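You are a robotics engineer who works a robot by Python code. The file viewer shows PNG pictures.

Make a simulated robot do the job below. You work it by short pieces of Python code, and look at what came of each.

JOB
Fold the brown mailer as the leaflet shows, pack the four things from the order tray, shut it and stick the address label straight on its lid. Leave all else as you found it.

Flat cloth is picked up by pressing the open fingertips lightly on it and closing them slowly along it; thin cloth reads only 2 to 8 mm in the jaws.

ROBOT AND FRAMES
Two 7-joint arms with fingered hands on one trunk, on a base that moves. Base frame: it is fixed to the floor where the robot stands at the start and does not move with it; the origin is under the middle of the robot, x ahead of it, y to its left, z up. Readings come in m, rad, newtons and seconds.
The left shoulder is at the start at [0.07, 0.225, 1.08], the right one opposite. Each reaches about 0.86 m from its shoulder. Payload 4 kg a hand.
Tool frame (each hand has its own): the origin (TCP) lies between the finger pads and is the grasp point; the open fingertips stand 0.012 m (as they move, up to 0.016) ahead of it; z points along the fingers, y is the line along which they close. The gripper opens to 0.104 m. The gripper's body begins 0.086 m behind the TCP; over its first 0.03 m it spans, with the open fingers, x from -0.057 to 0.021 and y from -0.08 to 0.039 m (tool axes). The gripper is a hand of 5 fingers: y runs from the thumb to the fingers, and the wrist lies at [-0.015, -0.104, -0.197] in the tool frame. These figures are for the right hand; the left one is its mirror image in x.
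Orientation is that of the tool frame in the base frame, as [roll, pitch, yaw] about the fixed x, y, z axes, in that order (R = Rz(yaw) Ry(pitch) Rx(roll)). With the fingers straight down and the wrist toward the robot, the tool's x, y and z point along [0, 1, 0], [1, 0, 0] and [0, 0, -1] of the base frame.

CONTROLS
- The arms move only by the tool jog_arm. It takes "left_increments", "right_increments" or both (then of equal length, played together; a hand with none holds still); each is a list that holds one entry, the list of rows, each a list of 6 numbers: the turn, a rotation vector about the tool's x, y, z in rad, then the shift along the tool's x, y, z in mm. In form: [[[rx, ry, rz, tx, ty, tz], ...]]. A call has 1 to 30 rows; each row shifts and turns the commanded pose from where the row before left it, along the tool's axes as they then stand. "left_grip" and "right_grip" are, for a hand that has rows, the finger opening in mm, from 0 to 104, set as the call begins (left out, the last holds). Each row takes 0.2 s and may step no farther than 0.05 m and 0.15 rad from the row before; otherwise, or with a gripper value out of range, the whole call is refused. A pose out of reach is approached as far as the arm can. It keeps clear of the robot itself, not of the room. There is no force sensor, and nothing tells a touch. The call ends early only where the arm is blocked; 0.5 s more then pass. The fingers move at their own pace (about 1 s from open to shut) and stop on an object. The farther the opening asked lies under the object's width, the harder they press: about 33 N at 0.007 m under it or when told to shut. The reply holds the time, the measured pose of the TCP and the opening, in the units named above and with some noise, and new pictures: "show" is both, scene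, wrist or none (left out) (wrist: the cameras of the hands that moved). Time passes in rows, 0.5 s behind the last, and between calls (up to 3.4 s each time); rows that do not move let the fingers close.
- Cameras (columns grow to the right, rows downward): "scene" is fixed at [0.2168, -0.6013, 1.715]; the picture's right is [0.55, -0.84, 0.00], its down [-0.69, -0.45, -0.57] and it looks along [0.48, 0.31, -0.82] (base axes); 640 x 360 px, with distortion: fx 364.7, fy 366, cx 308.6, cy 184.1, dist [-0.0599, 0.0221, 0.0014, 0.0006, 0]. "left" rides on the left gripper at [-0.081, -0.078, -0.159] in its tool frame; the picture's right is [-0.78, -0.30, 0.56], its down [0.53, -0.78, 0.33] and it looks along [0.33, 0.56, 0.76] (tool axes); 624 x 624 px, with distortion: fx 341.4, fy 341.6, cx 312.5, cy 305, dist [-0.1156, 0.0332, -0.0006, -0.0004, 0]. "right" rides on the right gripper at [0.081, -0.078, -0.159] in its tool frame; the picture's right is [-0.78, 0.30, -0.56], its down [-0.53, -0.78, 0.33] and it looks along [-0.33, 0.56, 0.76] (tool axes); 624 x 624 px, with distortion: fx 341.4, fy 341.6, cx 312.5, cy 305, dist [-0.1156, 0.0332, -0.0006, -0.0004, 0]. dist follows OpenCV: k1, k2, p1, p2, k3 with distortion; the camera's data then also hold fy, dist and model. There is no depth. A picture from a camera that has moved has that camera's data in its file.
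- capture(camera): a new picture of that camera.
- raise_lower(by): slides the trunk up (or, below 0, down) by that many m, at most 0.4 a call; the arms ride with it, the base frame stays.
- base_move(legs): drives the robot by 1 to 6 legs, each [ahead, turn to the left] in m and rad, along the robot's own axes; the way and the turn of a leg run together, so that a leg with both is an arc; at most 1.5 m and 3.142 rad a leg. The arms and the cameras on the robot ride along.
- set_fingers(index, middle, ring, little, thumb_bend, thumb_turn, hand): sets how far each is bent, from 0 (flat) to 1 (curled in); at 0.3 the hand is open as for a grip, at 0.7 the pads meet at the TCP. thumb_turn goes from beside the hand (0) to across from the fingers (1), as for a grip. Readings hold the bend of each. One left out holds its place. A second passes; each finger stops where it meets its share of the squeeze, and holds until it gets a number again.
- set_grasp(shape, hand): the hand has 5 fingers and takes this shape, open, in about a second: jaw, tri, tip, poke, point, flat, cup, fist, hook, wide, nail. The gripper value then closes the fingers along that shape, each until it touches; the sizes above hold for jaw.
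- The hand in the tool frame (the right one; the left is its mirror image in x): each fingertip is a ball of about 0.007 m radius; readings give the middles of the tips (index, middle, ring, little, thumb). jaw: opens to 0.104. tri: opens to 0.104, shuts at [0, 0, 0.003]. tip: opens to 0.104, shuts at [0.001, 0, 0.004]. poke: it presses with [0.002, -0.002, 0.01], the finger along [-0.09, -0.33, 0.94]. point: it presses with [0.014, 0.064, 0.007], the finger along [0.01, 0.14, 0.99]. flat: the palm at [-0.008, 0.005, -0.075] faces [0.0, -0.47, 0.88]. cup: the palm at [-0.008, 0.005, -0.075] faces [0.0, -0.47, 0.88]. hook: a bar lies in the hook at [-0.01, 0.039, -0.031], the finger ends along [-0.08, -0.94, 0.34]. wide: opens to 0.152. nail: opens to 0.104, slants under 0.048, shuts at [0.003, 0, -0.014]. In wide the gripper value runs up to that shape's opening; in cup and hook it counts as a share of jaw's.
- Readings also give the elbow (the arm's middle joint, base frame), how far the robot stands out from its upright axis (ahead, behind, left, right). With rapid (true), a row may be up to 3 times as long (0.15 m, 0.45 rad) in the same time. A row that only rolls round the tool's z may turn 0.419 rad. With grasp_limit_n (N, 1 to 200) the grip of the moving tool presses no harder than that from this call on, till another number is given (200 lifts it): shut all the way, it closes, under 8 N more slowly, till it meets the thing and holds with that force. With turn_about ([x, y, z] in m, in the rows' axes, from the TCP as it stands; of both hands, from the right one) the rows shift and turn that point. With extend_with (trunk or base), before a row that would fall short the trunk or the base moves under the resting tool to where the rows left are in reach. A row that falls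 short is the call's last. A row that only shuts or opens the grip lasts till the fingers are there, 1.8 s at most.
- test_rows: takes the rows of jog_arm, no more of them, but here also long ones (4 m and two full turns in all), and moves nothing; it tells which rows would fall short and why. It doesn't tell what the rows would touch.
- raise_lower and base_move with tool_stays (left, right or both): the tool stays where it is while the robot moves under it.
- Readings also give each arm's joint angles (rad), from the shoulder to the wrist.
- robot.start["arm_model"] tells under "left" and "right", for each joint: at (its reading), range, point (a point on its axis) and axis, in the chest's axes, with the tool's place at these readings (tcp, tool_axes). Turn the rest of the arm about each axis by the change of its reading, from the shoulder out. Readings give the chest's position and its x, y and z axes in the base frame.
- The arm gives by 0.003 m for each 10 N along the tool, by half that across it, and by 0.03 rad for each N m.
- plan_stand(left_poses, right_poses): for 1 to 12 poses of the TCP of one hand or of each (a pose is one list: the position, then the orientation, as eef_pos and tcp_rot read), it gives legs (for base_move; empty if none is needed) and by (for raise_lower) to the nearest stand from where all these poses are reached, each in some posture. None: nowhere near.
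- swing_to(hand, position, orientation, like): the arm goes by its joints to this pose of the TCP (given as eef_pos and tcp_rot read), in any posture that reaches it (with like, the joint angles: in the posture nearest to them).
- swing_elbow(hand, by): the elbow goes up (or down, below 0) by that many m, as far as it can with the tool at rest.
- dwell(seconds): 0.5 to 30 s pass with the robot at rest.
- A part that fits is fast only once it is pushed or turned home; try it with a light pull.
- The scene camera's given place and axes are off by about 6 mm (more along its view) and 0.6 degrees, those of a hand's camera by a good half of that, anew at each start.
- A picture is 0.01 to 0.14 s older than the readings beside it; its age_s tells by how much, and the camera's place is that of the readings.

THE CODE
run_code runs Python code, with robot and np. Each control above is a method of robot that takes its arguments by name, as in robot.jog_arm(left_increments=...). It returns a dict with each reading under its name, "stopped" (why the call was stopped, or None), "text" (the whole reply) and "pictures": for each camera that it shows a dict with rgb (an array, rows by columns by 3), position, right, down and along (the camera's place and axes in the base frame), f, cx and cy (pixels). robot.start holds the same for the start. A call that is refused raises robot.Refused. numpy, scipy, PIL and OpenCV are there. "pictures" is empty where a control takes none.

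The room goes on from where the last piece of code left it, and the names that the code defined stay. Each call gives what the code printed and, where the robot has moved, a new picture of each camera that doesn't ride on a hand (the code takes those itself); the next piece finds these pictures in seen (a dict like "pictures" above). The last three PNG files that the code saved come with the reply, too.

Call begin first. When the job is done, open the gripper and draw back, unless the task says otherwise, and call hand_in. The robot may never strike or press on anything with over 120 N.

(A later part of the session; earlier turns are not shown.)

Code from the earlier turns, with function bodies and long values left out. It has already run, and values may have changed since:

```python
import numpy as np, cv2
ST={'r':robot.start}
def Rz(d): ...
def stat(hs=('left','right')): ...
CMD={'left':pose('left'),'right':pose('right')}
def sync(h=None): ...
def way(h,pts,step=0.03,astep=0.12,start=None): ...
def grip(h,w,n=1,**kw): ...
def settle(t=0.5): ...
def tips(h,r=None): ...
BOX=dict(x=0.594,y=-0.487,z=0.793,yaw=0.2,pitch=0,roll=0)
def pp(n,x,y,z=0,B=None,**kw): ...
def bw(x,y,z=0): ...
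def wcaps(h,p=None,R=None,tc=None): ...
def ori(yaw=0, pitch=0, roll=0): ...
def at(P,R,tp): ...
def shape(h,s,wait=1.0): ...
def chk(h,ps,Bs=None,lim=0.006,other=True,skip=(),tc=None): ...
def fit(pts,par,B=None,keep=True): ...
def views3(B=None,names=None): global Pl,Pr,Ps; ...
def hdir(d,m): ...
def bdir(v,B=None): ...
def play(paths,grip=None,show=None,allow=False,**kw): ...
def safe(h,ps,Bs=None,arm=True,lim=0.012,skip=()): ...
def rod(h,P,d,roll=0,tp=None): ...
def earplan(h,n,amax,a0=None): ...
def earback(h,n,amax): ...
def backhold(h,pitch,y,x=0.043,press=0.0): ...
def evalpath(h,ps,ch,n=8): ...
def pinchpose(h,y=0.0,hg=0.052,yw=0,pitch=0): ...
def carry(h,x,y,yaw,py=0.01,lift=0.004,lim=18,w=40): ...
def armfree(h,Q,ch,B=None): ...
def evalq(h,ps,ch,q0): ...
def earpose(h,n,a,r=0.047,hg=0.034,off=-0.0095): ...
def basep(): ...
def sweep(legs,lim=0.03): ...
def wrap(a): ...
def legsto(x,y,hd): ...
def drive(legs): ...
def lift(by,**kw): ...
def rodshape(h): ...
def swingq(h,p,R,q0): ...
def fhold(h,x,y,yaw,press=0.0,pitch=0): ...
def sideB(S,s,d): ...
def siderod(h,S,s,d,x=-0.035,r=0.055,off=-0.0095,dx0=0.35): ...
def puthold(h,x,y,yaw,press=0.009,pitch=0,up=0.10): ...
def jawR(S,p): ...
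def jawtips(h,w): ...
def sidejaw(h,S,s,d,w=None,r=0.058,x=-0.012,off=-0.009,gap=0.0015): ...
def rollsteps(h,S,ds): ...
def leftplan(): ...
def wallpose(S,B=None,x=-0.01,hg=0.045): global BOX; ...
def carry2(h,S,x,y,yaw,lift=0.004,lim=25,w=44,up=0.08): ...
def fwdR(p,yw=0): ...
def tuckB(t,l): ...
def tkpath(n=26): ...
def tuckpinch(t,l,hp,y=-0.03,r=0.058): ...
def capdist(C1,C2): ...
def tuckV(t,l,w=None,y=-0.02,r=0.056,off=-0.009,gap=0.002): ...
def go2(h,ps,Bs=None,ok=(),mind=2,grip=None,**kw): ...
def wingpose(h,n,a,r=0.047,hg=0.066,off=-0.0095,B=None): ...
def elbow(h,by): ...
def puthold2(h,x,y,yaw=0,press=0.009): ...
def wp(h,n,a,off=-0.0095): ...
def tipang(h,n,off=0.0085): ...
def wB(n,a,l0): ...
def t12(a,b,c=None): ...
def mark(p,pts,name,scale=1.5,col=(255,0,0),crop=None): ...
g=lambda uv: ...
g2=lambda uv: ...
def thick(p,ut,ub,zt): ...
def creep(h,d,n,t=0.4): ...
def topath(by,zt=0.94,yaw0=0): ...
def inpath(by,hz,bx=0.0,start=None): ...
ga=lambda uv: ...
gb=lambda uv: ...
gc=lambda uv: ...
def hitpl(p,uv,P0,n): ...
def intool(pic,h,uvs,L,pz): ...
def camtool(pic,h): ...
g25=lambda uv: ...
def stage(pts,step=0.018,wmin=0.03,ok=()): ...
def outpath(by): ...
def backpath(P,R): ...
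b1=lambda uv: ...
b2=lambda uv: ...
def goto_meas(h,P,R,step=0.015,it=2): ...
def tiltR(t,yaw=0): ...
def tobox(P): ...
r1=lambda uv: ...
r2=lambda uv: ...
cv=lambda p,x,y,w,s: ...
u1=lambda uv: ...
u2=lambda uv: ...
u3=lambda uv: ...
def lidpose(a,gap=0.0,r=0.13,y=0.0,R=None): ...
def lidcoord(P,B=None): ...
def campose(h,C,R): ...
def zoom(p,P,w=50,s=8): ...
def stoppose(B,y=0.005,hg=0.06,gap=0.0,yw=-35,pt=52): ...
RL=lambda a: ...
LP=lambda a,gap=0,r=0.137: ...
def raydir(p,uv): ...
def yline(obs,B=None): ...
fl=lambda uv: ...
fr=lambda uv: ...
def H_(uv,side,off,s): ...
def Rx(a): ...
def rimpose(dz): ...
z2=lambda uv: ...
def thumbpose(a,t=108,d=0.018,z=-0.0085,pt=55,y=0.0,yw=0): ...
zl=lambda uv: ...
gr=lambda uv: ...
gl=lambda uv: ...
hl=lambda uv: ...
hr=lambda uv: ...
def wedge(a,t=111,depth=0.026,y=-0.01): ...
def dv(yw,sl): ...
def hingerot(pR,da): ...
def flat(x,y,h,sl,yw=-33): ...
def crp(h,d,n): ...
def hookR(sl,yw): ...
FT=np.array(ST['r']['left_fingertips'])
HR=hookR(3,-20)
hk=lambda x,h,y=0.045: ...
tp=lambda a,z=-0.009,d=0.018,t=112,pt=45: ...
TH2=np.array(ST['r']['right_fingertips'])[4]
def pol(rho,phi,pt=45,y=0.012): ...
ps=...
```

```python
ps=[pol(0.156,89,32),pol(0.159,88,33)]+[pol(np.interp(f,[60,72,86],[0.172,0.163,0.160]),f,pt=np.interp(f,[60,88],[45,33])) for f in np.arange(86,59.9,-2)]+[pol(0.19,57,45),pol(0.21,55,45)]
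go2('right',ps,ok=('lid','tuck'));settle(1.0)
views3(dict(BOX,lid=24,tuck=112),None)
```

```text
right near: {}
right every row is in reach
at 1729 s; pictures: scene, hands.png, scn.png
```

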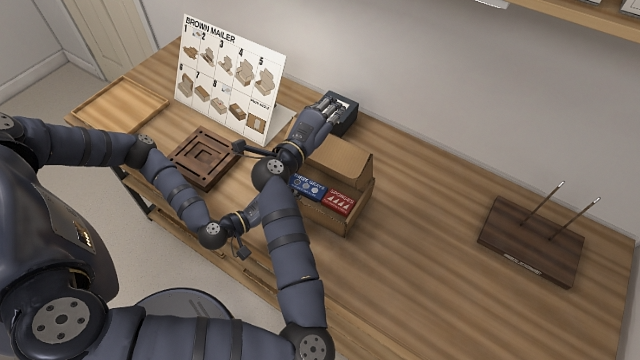

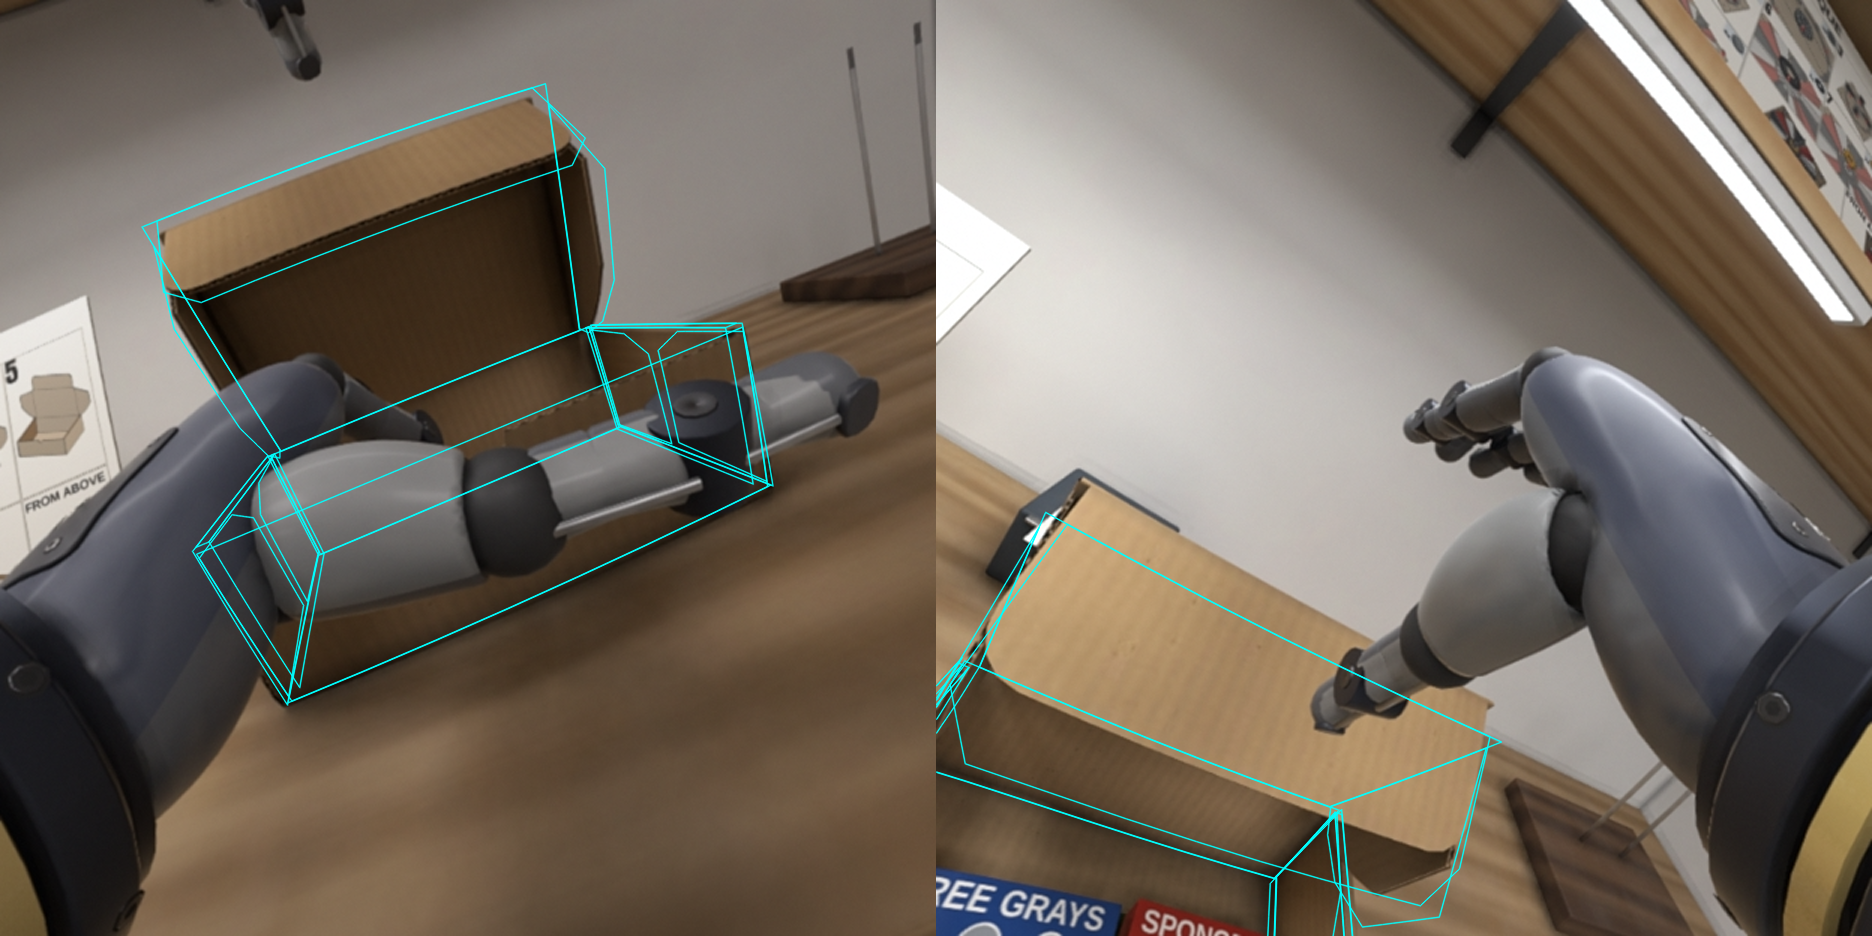

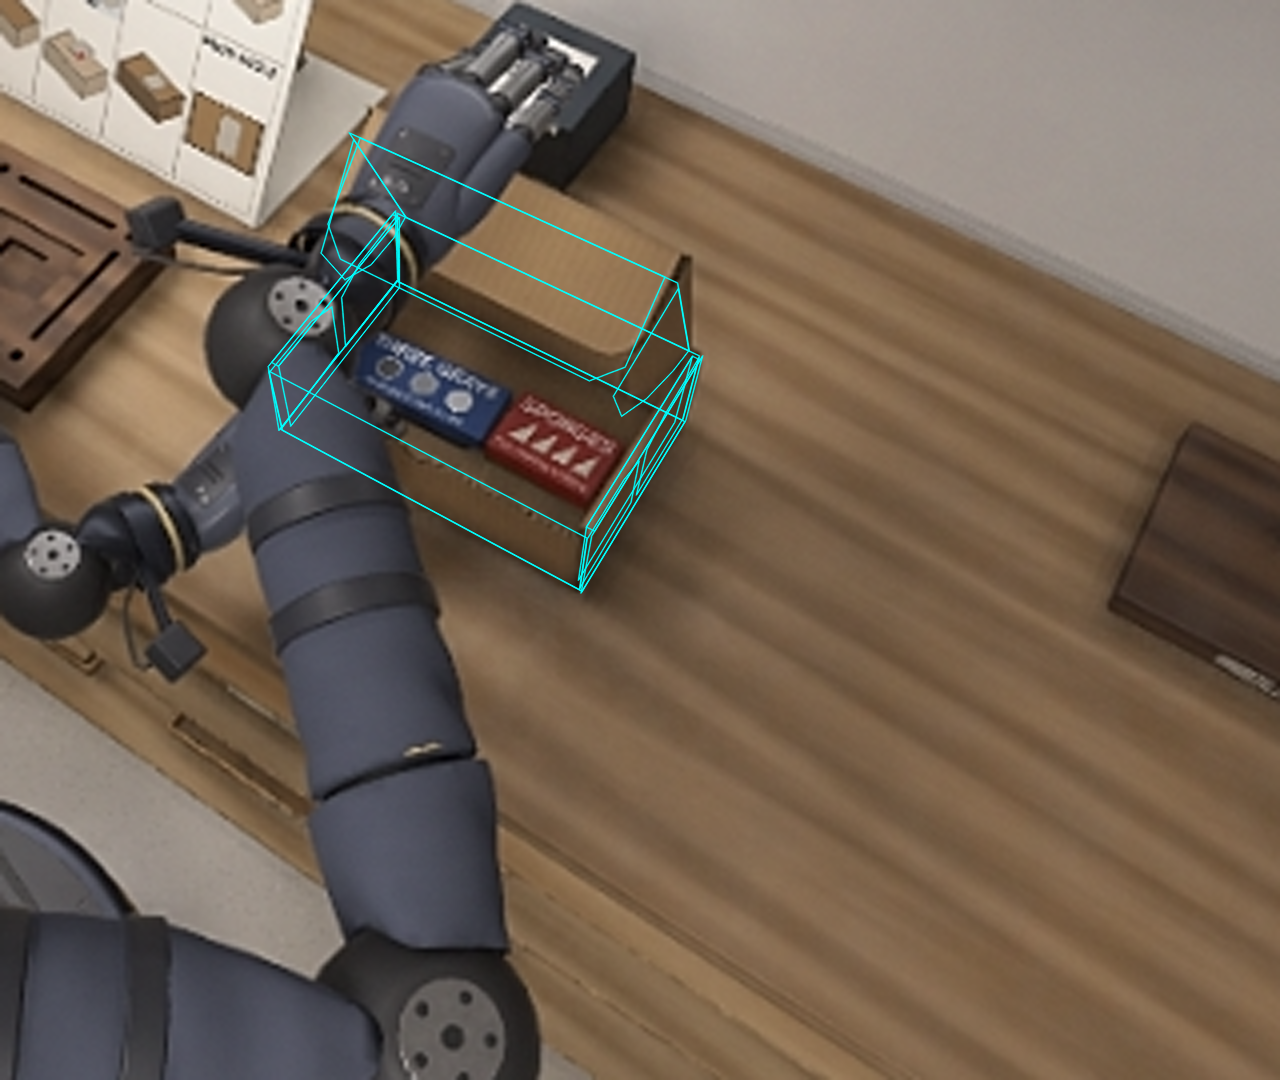

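```python
sync()
p,R=CMD['left']
ps=way('left',[(p+bdir([0.003,0,0.004]),R),(p+bdir([0.003,0,0.035]),R),(p+bdir([-0.04,0.07,0.06]),R)],step=0.01)
BOX['lid']=17;BOX['tuck']=111
go2('left',ps,ok=('front',));settle()
shape('left','jaw');grip('left',100,grasp_limit_n=15);settle(2.0)
print(np.round(ST['r']['left_fingertips'],4))
THL=np.array(ST['r']['left_fingertips'])[4];THR=np.array(ST['r']['right_fingertips'])[4]
def wth(h,out,dep=0.045,r=0.095,pt=68,yw=15):
    # thumb tip: r along the lid from the hinge, dep from the lid's plane, out = |y|
    s=1 if h=='left' else -1
    return at(pp('lid',0.1645+r,s*out,dep,BOX),Rz(BOX['yaw'])@ori(-s*yw,pt),THL if h=='left' else THR)
for h in ('left','right'):
  for pt,yw in ((68,15),(60,15),(68,22)):
    ps=[wth(h,0.09,0.11,pt=pt,yw=yw),wth(h,0.09,pt=pt,yw=yw),wth(h,0.145,pt=pt,yw=yw),wth(h,0.18,pt=pt,yw=yw)]
    r=evalq(h,ps,None,ST['r'][h+'_joint angles']);print(h,pt,yw,None if r is None else np.round(r[:4],3))
    chk(h,ps[:2],[BOX],lim=0.02,other=False)
print(capdist(wcaps('left',*wth('left',0.09)),wcaps('right',*wth('right',0.09))),tobox(pp('lid',0.1645+0.095,0.09,0.045,BOX)))
views3(BOX,None)
```

```text
left near: {'front': ('f22', 4, 0)}
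left every row is in reach
[[-0.0056  0.0574  0.0043]
 [ 0.0112  0.0567  0.0043]
 [ 0.027   0.0576  0.0006]
 [ 0.0431  0.0562 -0.0195]
 [-0.0001 -0.0587  0.002 ]]
left 68 15 [0.391 0.426 0.481 0.106]
Traceback (most recent call last):
  File "code292", line 17, in <module>
    chk(h,ps[:2],[BOX],lim=0.02,other=False)
    ~~~^^^^^^^^^^^^^^^^^^^^^^^^^^^^^^^^^^^^^
IndexError: list index out of range
at 1738 s; pictures: scene
```

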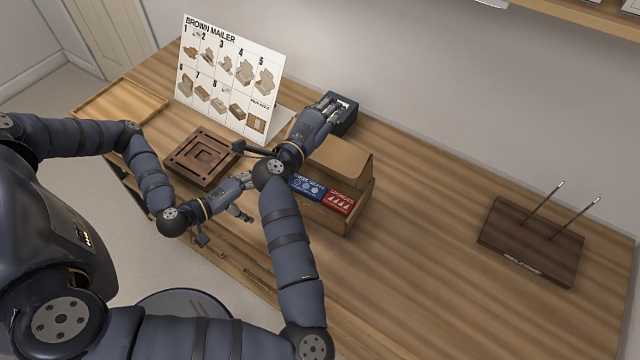

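```python
for h in ('left','right'):
  for pt,yw in ((68,15),(60,15),(68,22)):
    ps=[wth(h,0.09,0.11,pt=pt,yw=yw),wth(h,0.09,pt=pt,yw=yw),wth(h,0.145,pt=pt,yw=yw),wth(h,0.18,pt=pt,yw=yw)]
    r=evalq(h,ps,None,ST['r'][h+'_joint angles']);print(h,pt,yw,None if r is None else np.round(r[:4],3))
    chk(h,ps[:2],None,lim=0.02,other=False)
print(capdist(wcaps('left',*wth('left',0.09)),wcaps('right',*wth('right',0.09))),tobox(pp('lid',0.1645+0.095,0.09,0.045,BOX)))
views3(BOX,None)
```

```text
left 68 15 [0.391 0.426 0.481 0.106]
left near: {'tuck': ('t0', -5, 1), 'wL': ('t0', 4, 1)}
left 60 15 [0.432 0.417 0.474 0.118]
left near: {'lid': ('f22', 17, 0), 'tuck': ('t1', -7, 1), 'wL': ('t1', 6, 1)}
left 68 22 [0.511 0.42  0.472 0.106]
left near: {'tuck': ('t0', -4, 1), 'wL': ('t1', 0, 1)}
right 68 15 [0.713 0.484 0.566 0.105]
right near: {'tuck': ('t0', -5, 1), 'wR': ('t0', 4, 1)}
right 60 15 [0.912 0.475 0.56  0.118]
right near: {'lid': ('f22', 18, 0), 'tuck': ('t1', -8, 1), 'wR': ('t1', 6, 1)}
right 68 22 [0.806 0.501 0.586 0.106]
right near: {'tuck': ('t0', -3, 1), 'wR': ('t1', 0, 1)}
0.05312345694678774 [0.0121 0.09   0.1613]
at 1738 s; pictures: hands.png, scn.png
```

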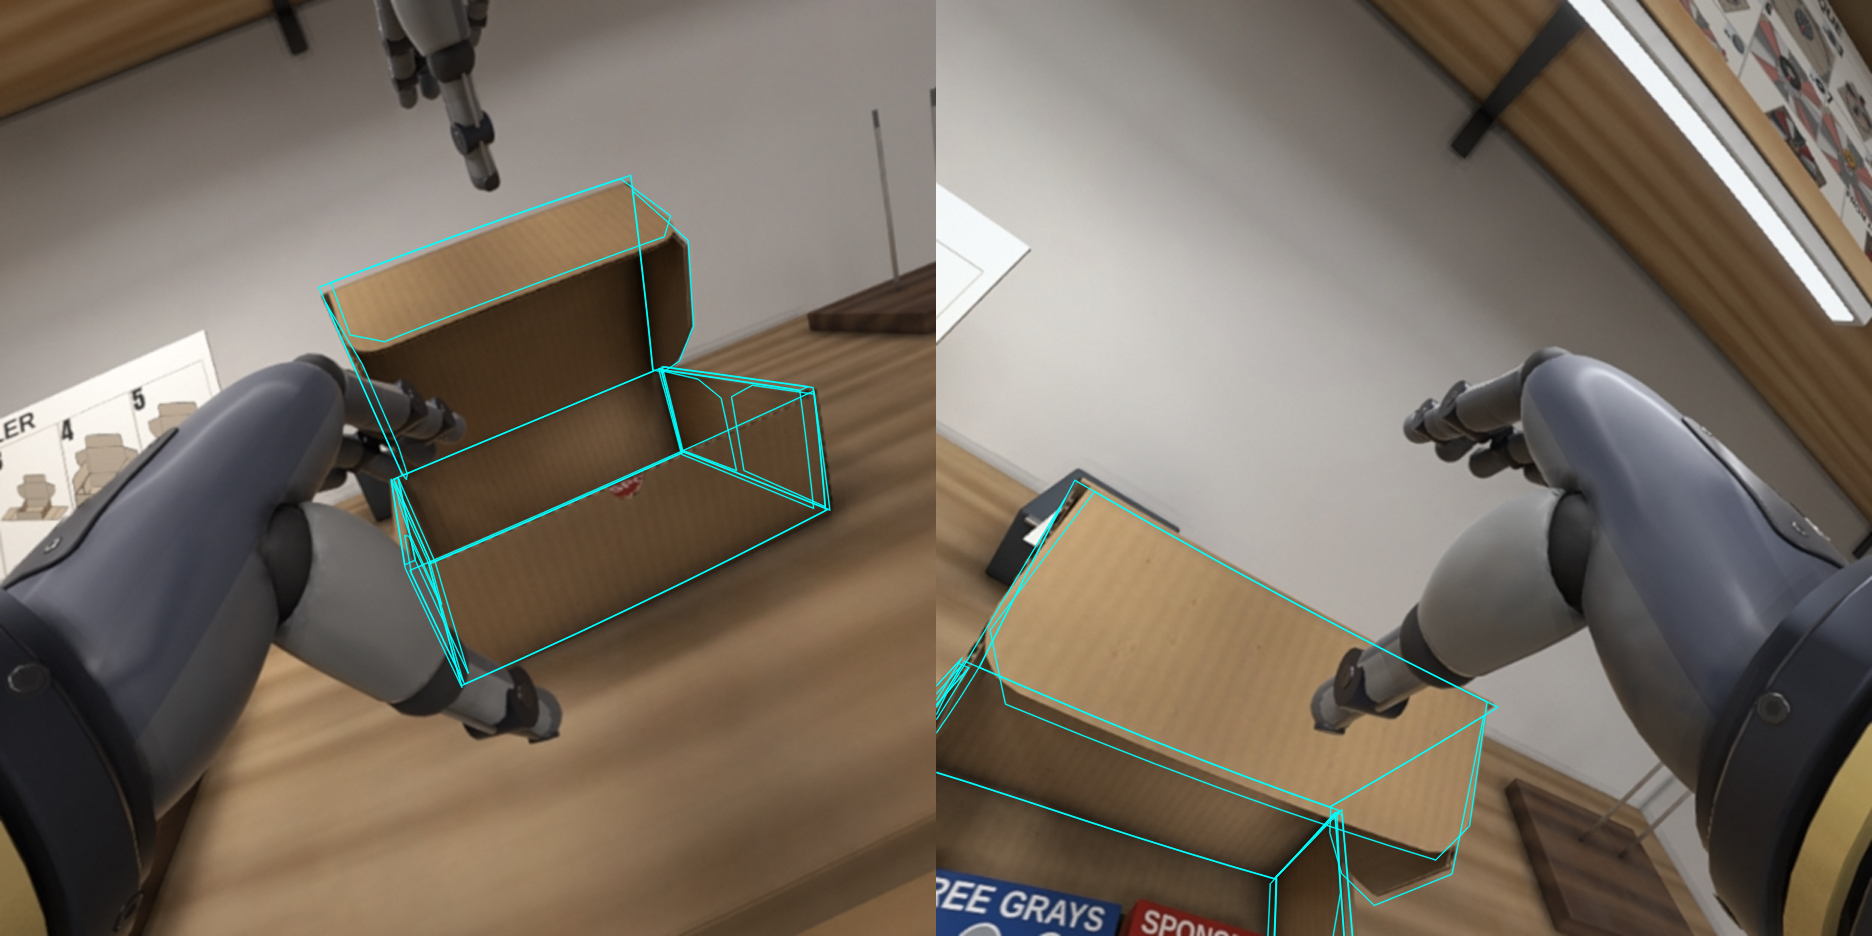

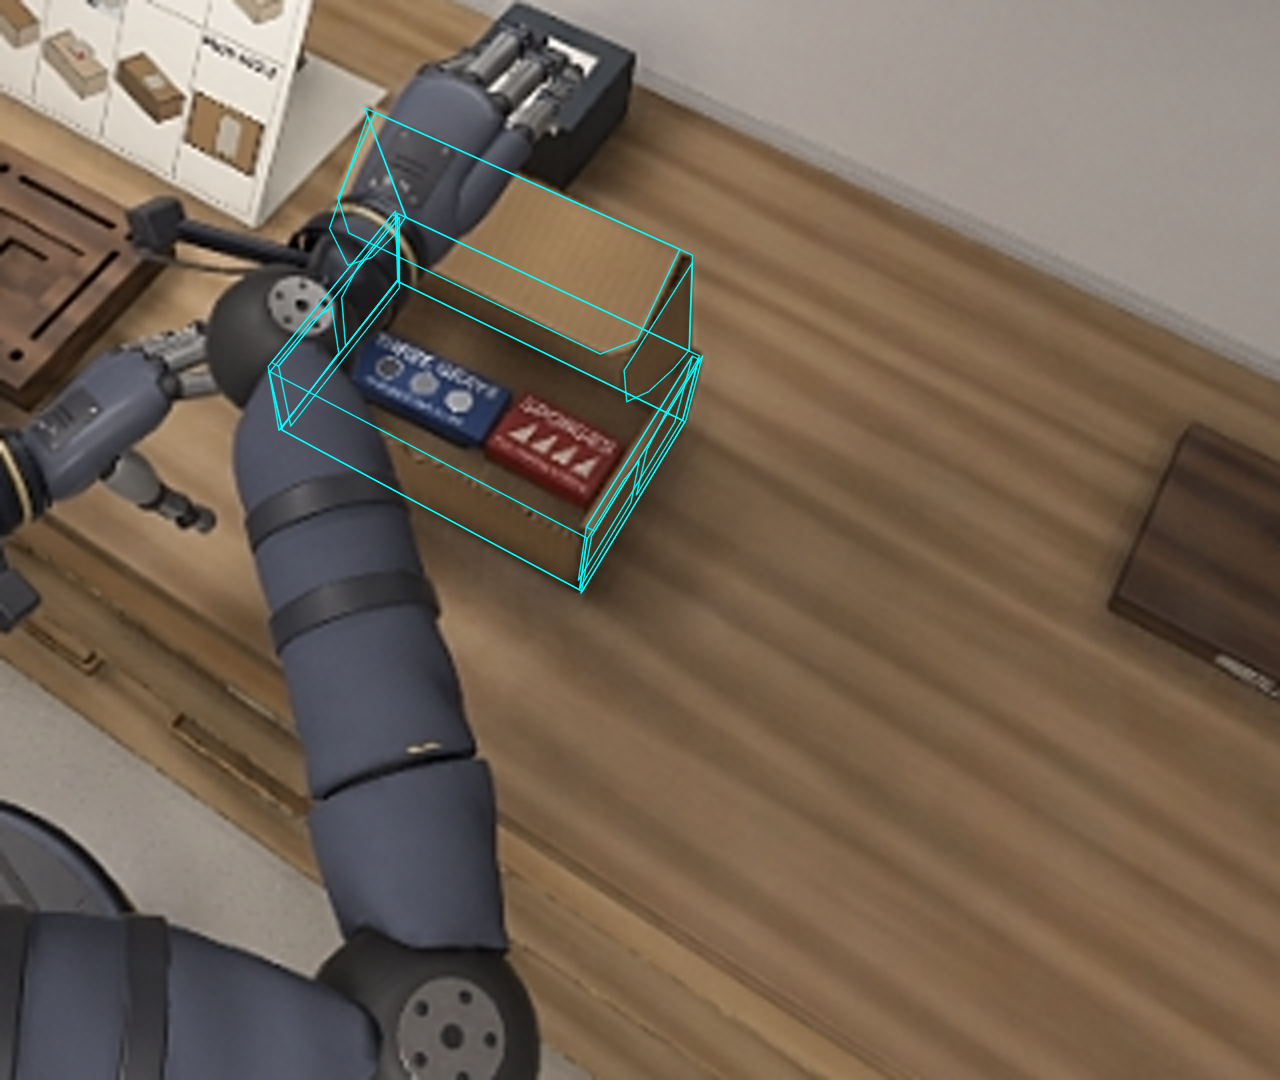

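```python
BOX['wL']=BOX['wR']=100;BOX['tuck']=112;BOX['lid']=16.5
W=lambda h,out,dep=0.045:wth(h,out,dep,r=0.079,pt=80,yw=15)
for h in ('left','right'):
    ps=[W(h,0.085,0.11),W(h,0.085),W(h,0.145),W(h,0.18)]
    r=evalq(h,ps,None,ST['r'][h+'_joint angles']);print(h,None if r is None else np.round(r[:4],3))
    chk(h,ps[:2],None,lim=0.02,other=False)
sync()
q=W('right',0.085,0.115)
ps=way('right',[(q[0]+[-0.01,0.0,0.09],ori(10,58)),(q[0]+[-0.01,0,0.03],q[1]),q],step=0.025)
go2('right',ps,mind=6);settle()
q=W('left',0.085,0.115)
ps=way('left',[(q[0]+[-0.03,0.02,0.0],ori(-15,62)),q],step=0.025)
go2('left',ps,mind=6);settle()
stat()
views3(BOX,None)
```

```text
left [0.336 0.46  0.515 0.066]
left near: {'lid': ('f12', 14, 1), 'tuck': ('t0', 9, 1), 'wL': ('t1', 5, 1)}
right [0.447 0.515 0.594 0.066]
right near: {'lid': ('f02', 11, 1), 'tuck': ('t0', 11, 1), 'wR': ('t1', 5, 1)}
right near: {}
right every row is in reach
left near: {}
left every row is in reach
left [ 0.6745 -0.2319  0.9778] [1.743 0.002 1.337] w 0.095 q [ 0.946  0.202 -1.775  1.513 -1.084 -1.693  1.868] elb [0.5125, 0.1201, 1.0161]
right [ 0.6802 -0.3989  0.9768] [ 1.746 -0.005  1.867] w 0.0996 q [ 0.241  0.208 -0.005  1.414 -0.723  0.705  1.112] elb [0.1908, -0.3712, 0.9017]
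t 1743.8 base [0.1161, -0.0429, -0.297] chest [0.1168, -0.0434, 1.2101]
at 1744 s; pictures: scene, hands.png, scn.png
```

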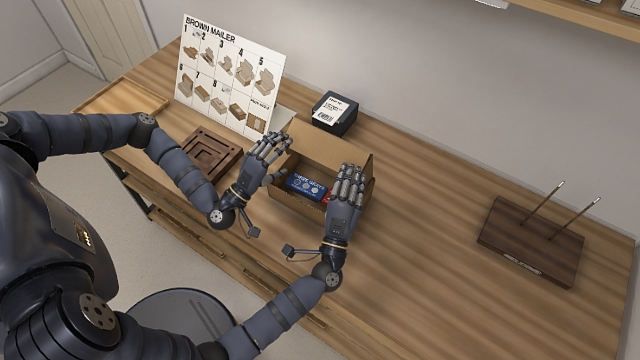

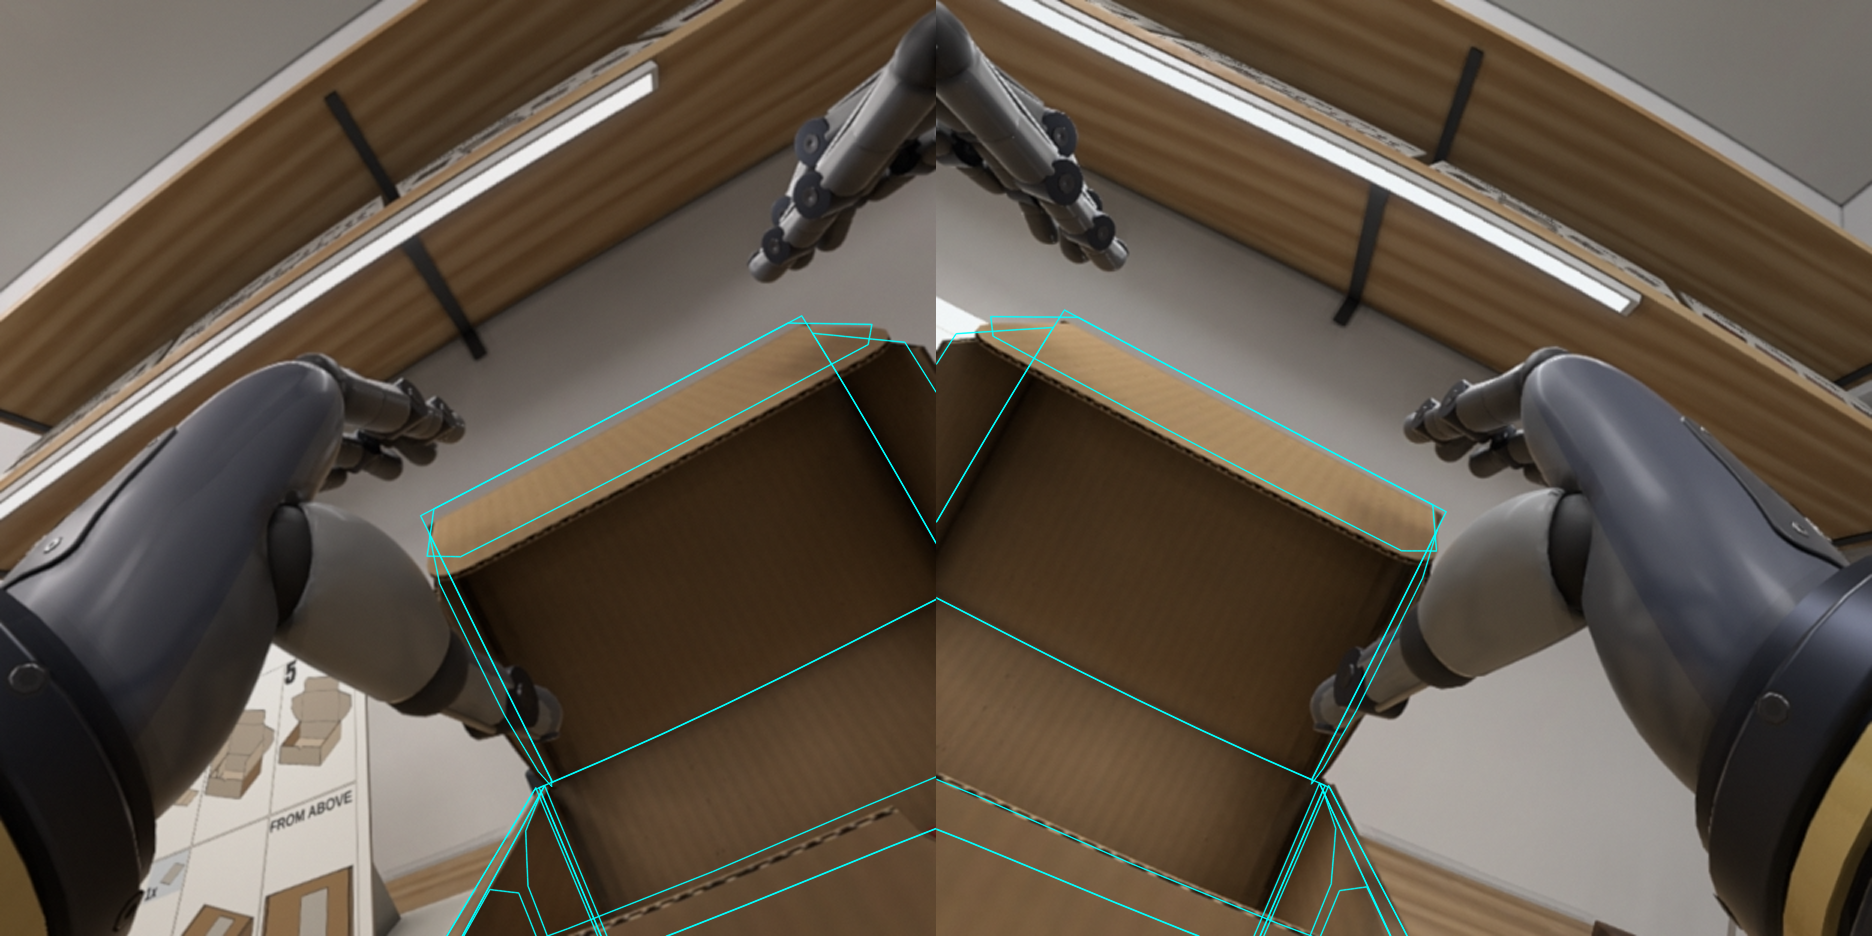

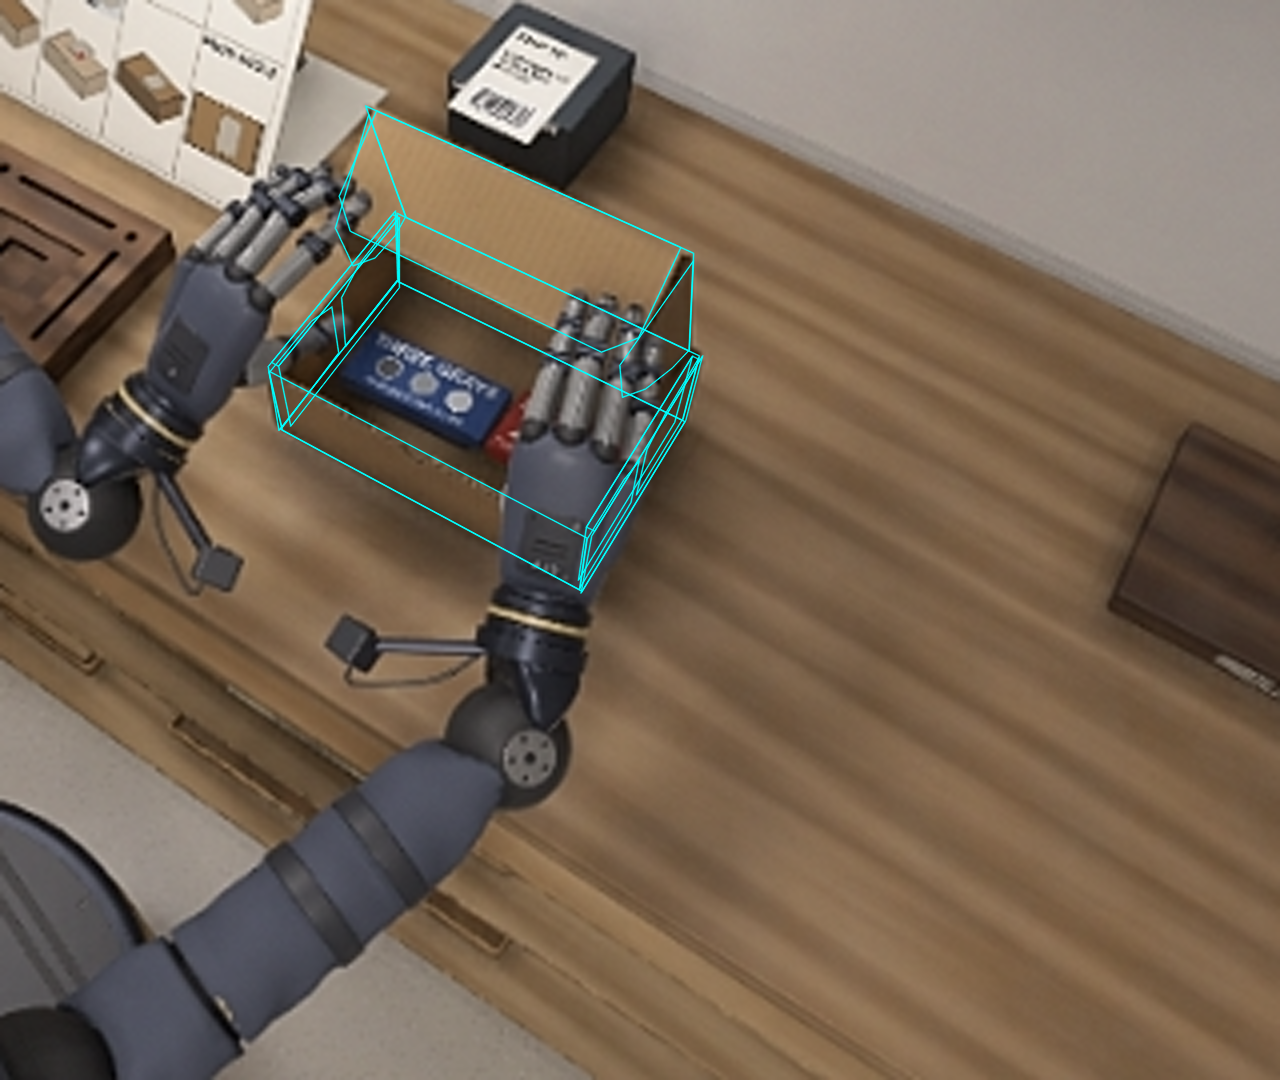

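```python
W=lambda h,out,dep=0.045:wth(h,out,dep,r=0.077,pt=80,yw=15)
def both(L,ok=(),mind=2):
    P={h:[W(h,*a) for a in L] for h in ('left','right')}
    for h in P:
        w=safe(h,P[h]);bad={k:v for k,v in w.items() if v[1]<mind and k not in ok}
        if bad: raise RuntimeError(str(bad))
    play(P);settle()
    print(np.round([tobox(tips(h)[4]) for h in P],4).tolist())
both([(0.083,d) for d in (0.10,0.085,0.07,0.058,0.05,0.045)])
both([(o,0.045) for o in np.arange(0.087,0.1271,0.004)],ok=('wL','wR'))
views3(dict(BOX,wL=68,wR=68),None)
```

```text
left near: {'lid': ('f12', 10, 3), 'tuck': ('f12', 10, 3), 'wL': ('t0', 7, 5)}
left every row is in reach
right near: {'lid': ('f22', 9, 3), 'tuck': ('f22', 9, 3), 'wR': ('t1', 7, 5)}
right every row is in reach
[[0.0187, 0.0834, 0.1433], [0.0181, -0.0813, 0.1435]]
left near: {'tuck': ('t0', 11, 0), 'wL': ('t1', -11, 4)}
left every row is in reach
right near: {'lid': ('f02', 9, 0), 'tuck': ('f02', 9, 0), 'wR': ('t1', -10, 4)}
right every row is in reach
[[0.0182, 0.1297, 0.1477], [0.0176, -0.1304, 0.1417]]
at 1750 s; pictures: scene, hands.png, scn.png
```

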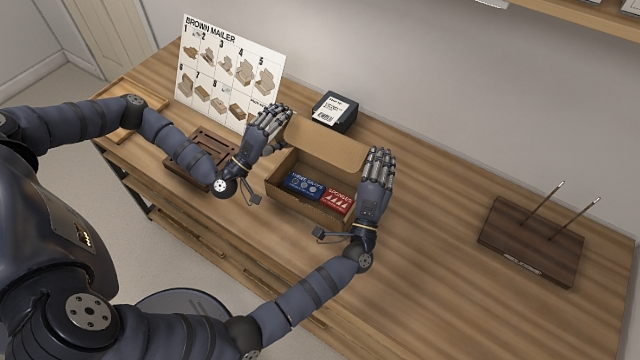

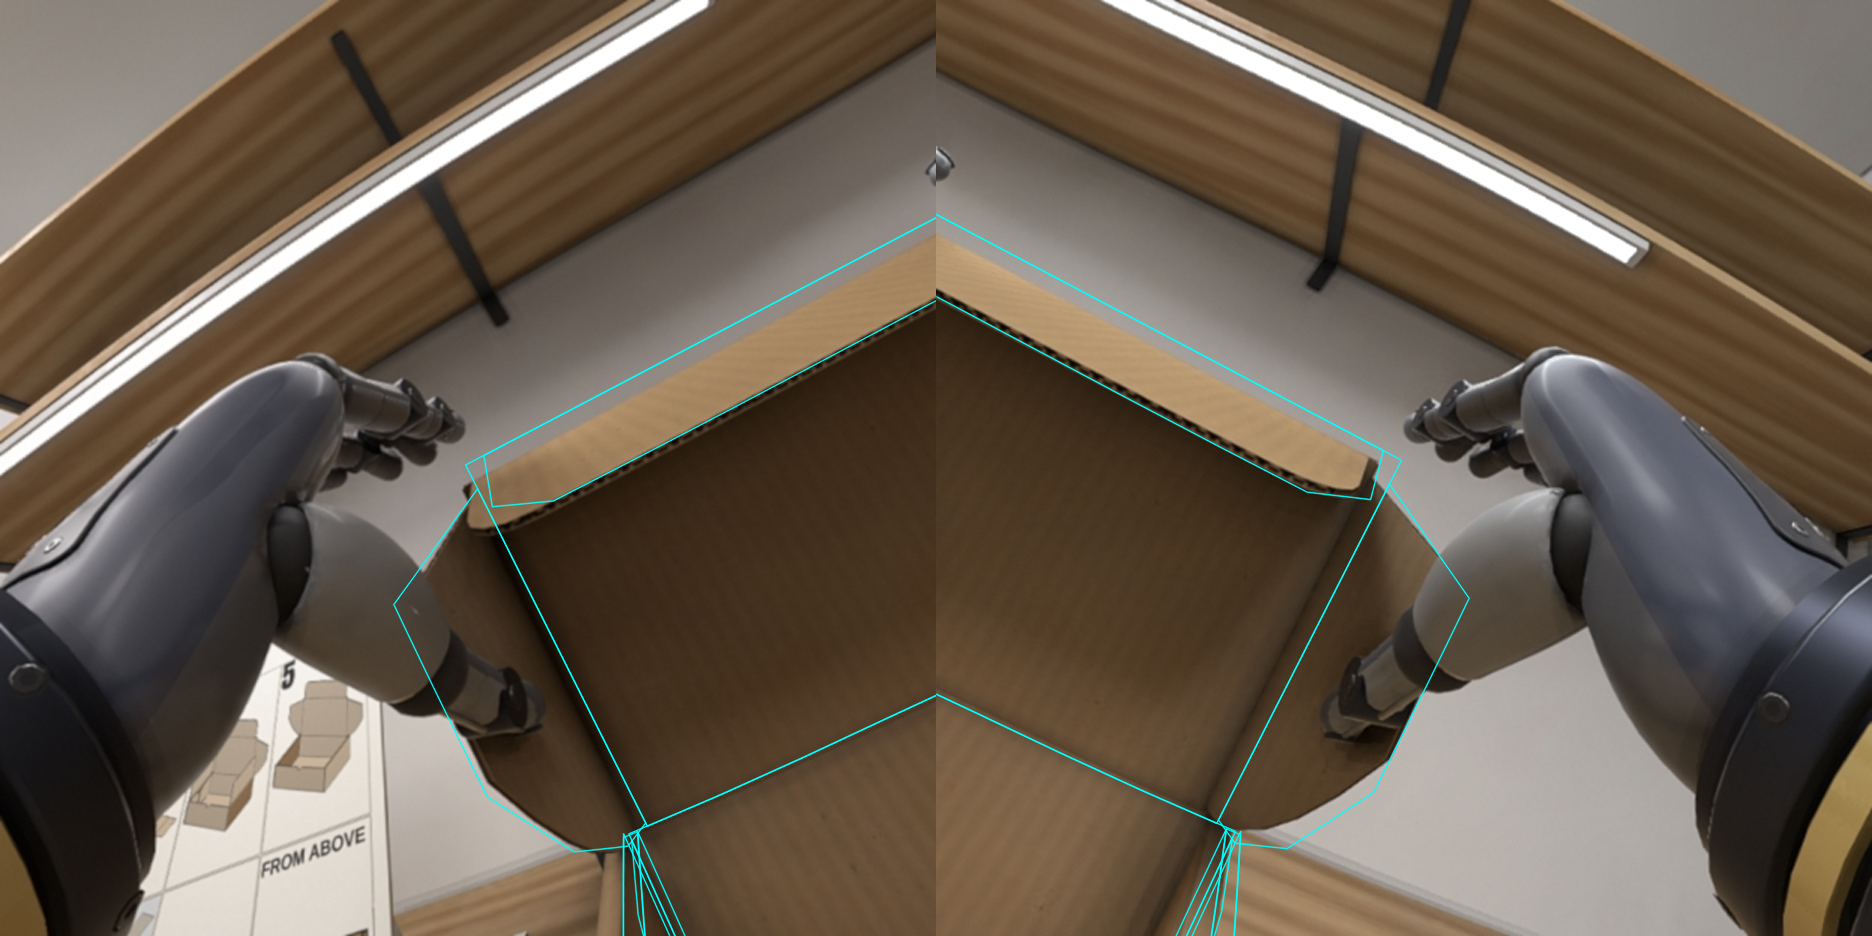

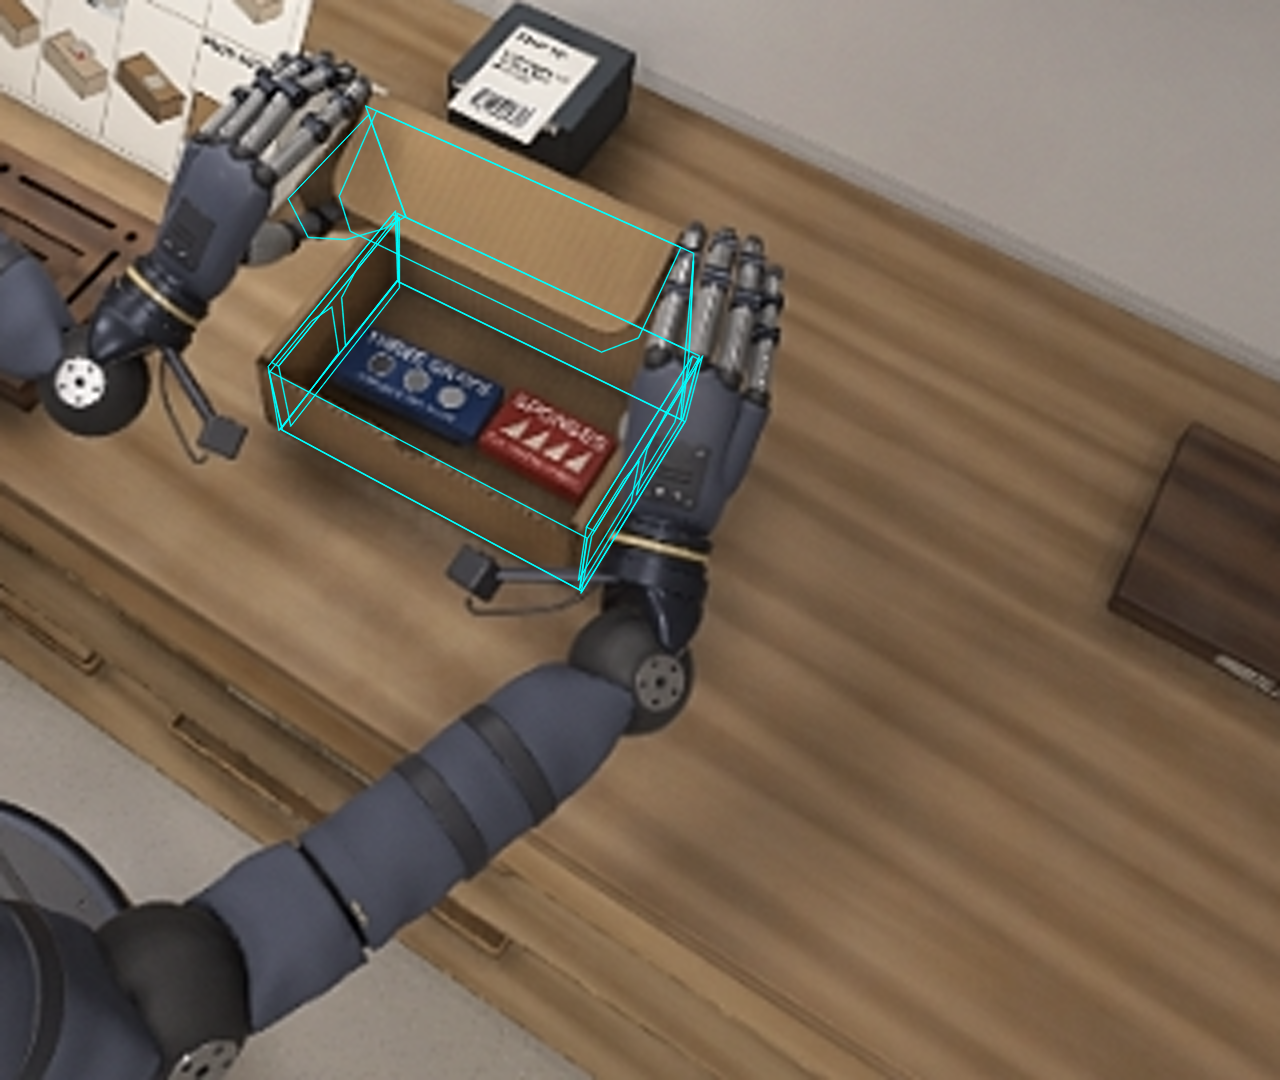

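```python
B1=dict(BOX,wL=68,wR=68,lid=12,y=BOX['y']+0.006)
B2=fit([('h',(465,488),'lid',(0.326,0.1175)),('h',(487,780),'wL',(0.232,0.191)),('h',(565,846),'wL',(0.195,0.167)),('h',(1378,461),'lid',(0.326,-0.1175)),('h',(1389,761),'wR',(0.232,-0.191)),('h',(1298,803),'wR',(0.195,-0.167)),('h',(1208,812),'lid',(0.1645,-0.1175)),('h',(628,838),'lid',(0.1645,0.1175))],['y','lid','wL','wR'],B1,False)
print(B1,B2)
views3(B2 if isinstance(B2,dict) else B1,None)
```

```text
{'y': -0.305, 'lid': 12.2, 'wL': 76.5, 'wR': 56.2} res [10.8  4.8  2.5  4.7  1.  15.5  7.6  3. ]
{'x': 0.7211, 'y': -0.3074, 'z': 0.793, 'yaw': 1.8, 'pitch': 0, 'roll': 0, 'front': 87.3, 'back': 89.5, 'lid': 12, 'wL': 68, 'eFL': 90, 'eBL': 90, 'eFR': 90, 'eBR': 90, 'sR': 90, 'bR': 90.0, 'iR': 90.0, 'sL': 90, 'bL': 90.0, 'iL': 90.0, 'tuck': 112, 'wR': 68} {'x': 0.7211, 'y': -0.305, 'z': 0.793, 'yaw': 1.8, 'pitch': 0, 'roll': 0, 'front': 87.3, 'back': 89.5, 'lid': 12.2, 'wL': 76.5, 'eFL': 90, 'eBL': 90, 'eFR': 90, 'eBR': 90, 'sR': 90, 'bR': 90.0, 'iR': 90.0, 'sL': 90, 'bL': 90.0, 'iL': 90.0, 'tuck': 112, 'wR': 56.2}
at 1750 s; pictures: hands.png, scn.png
```

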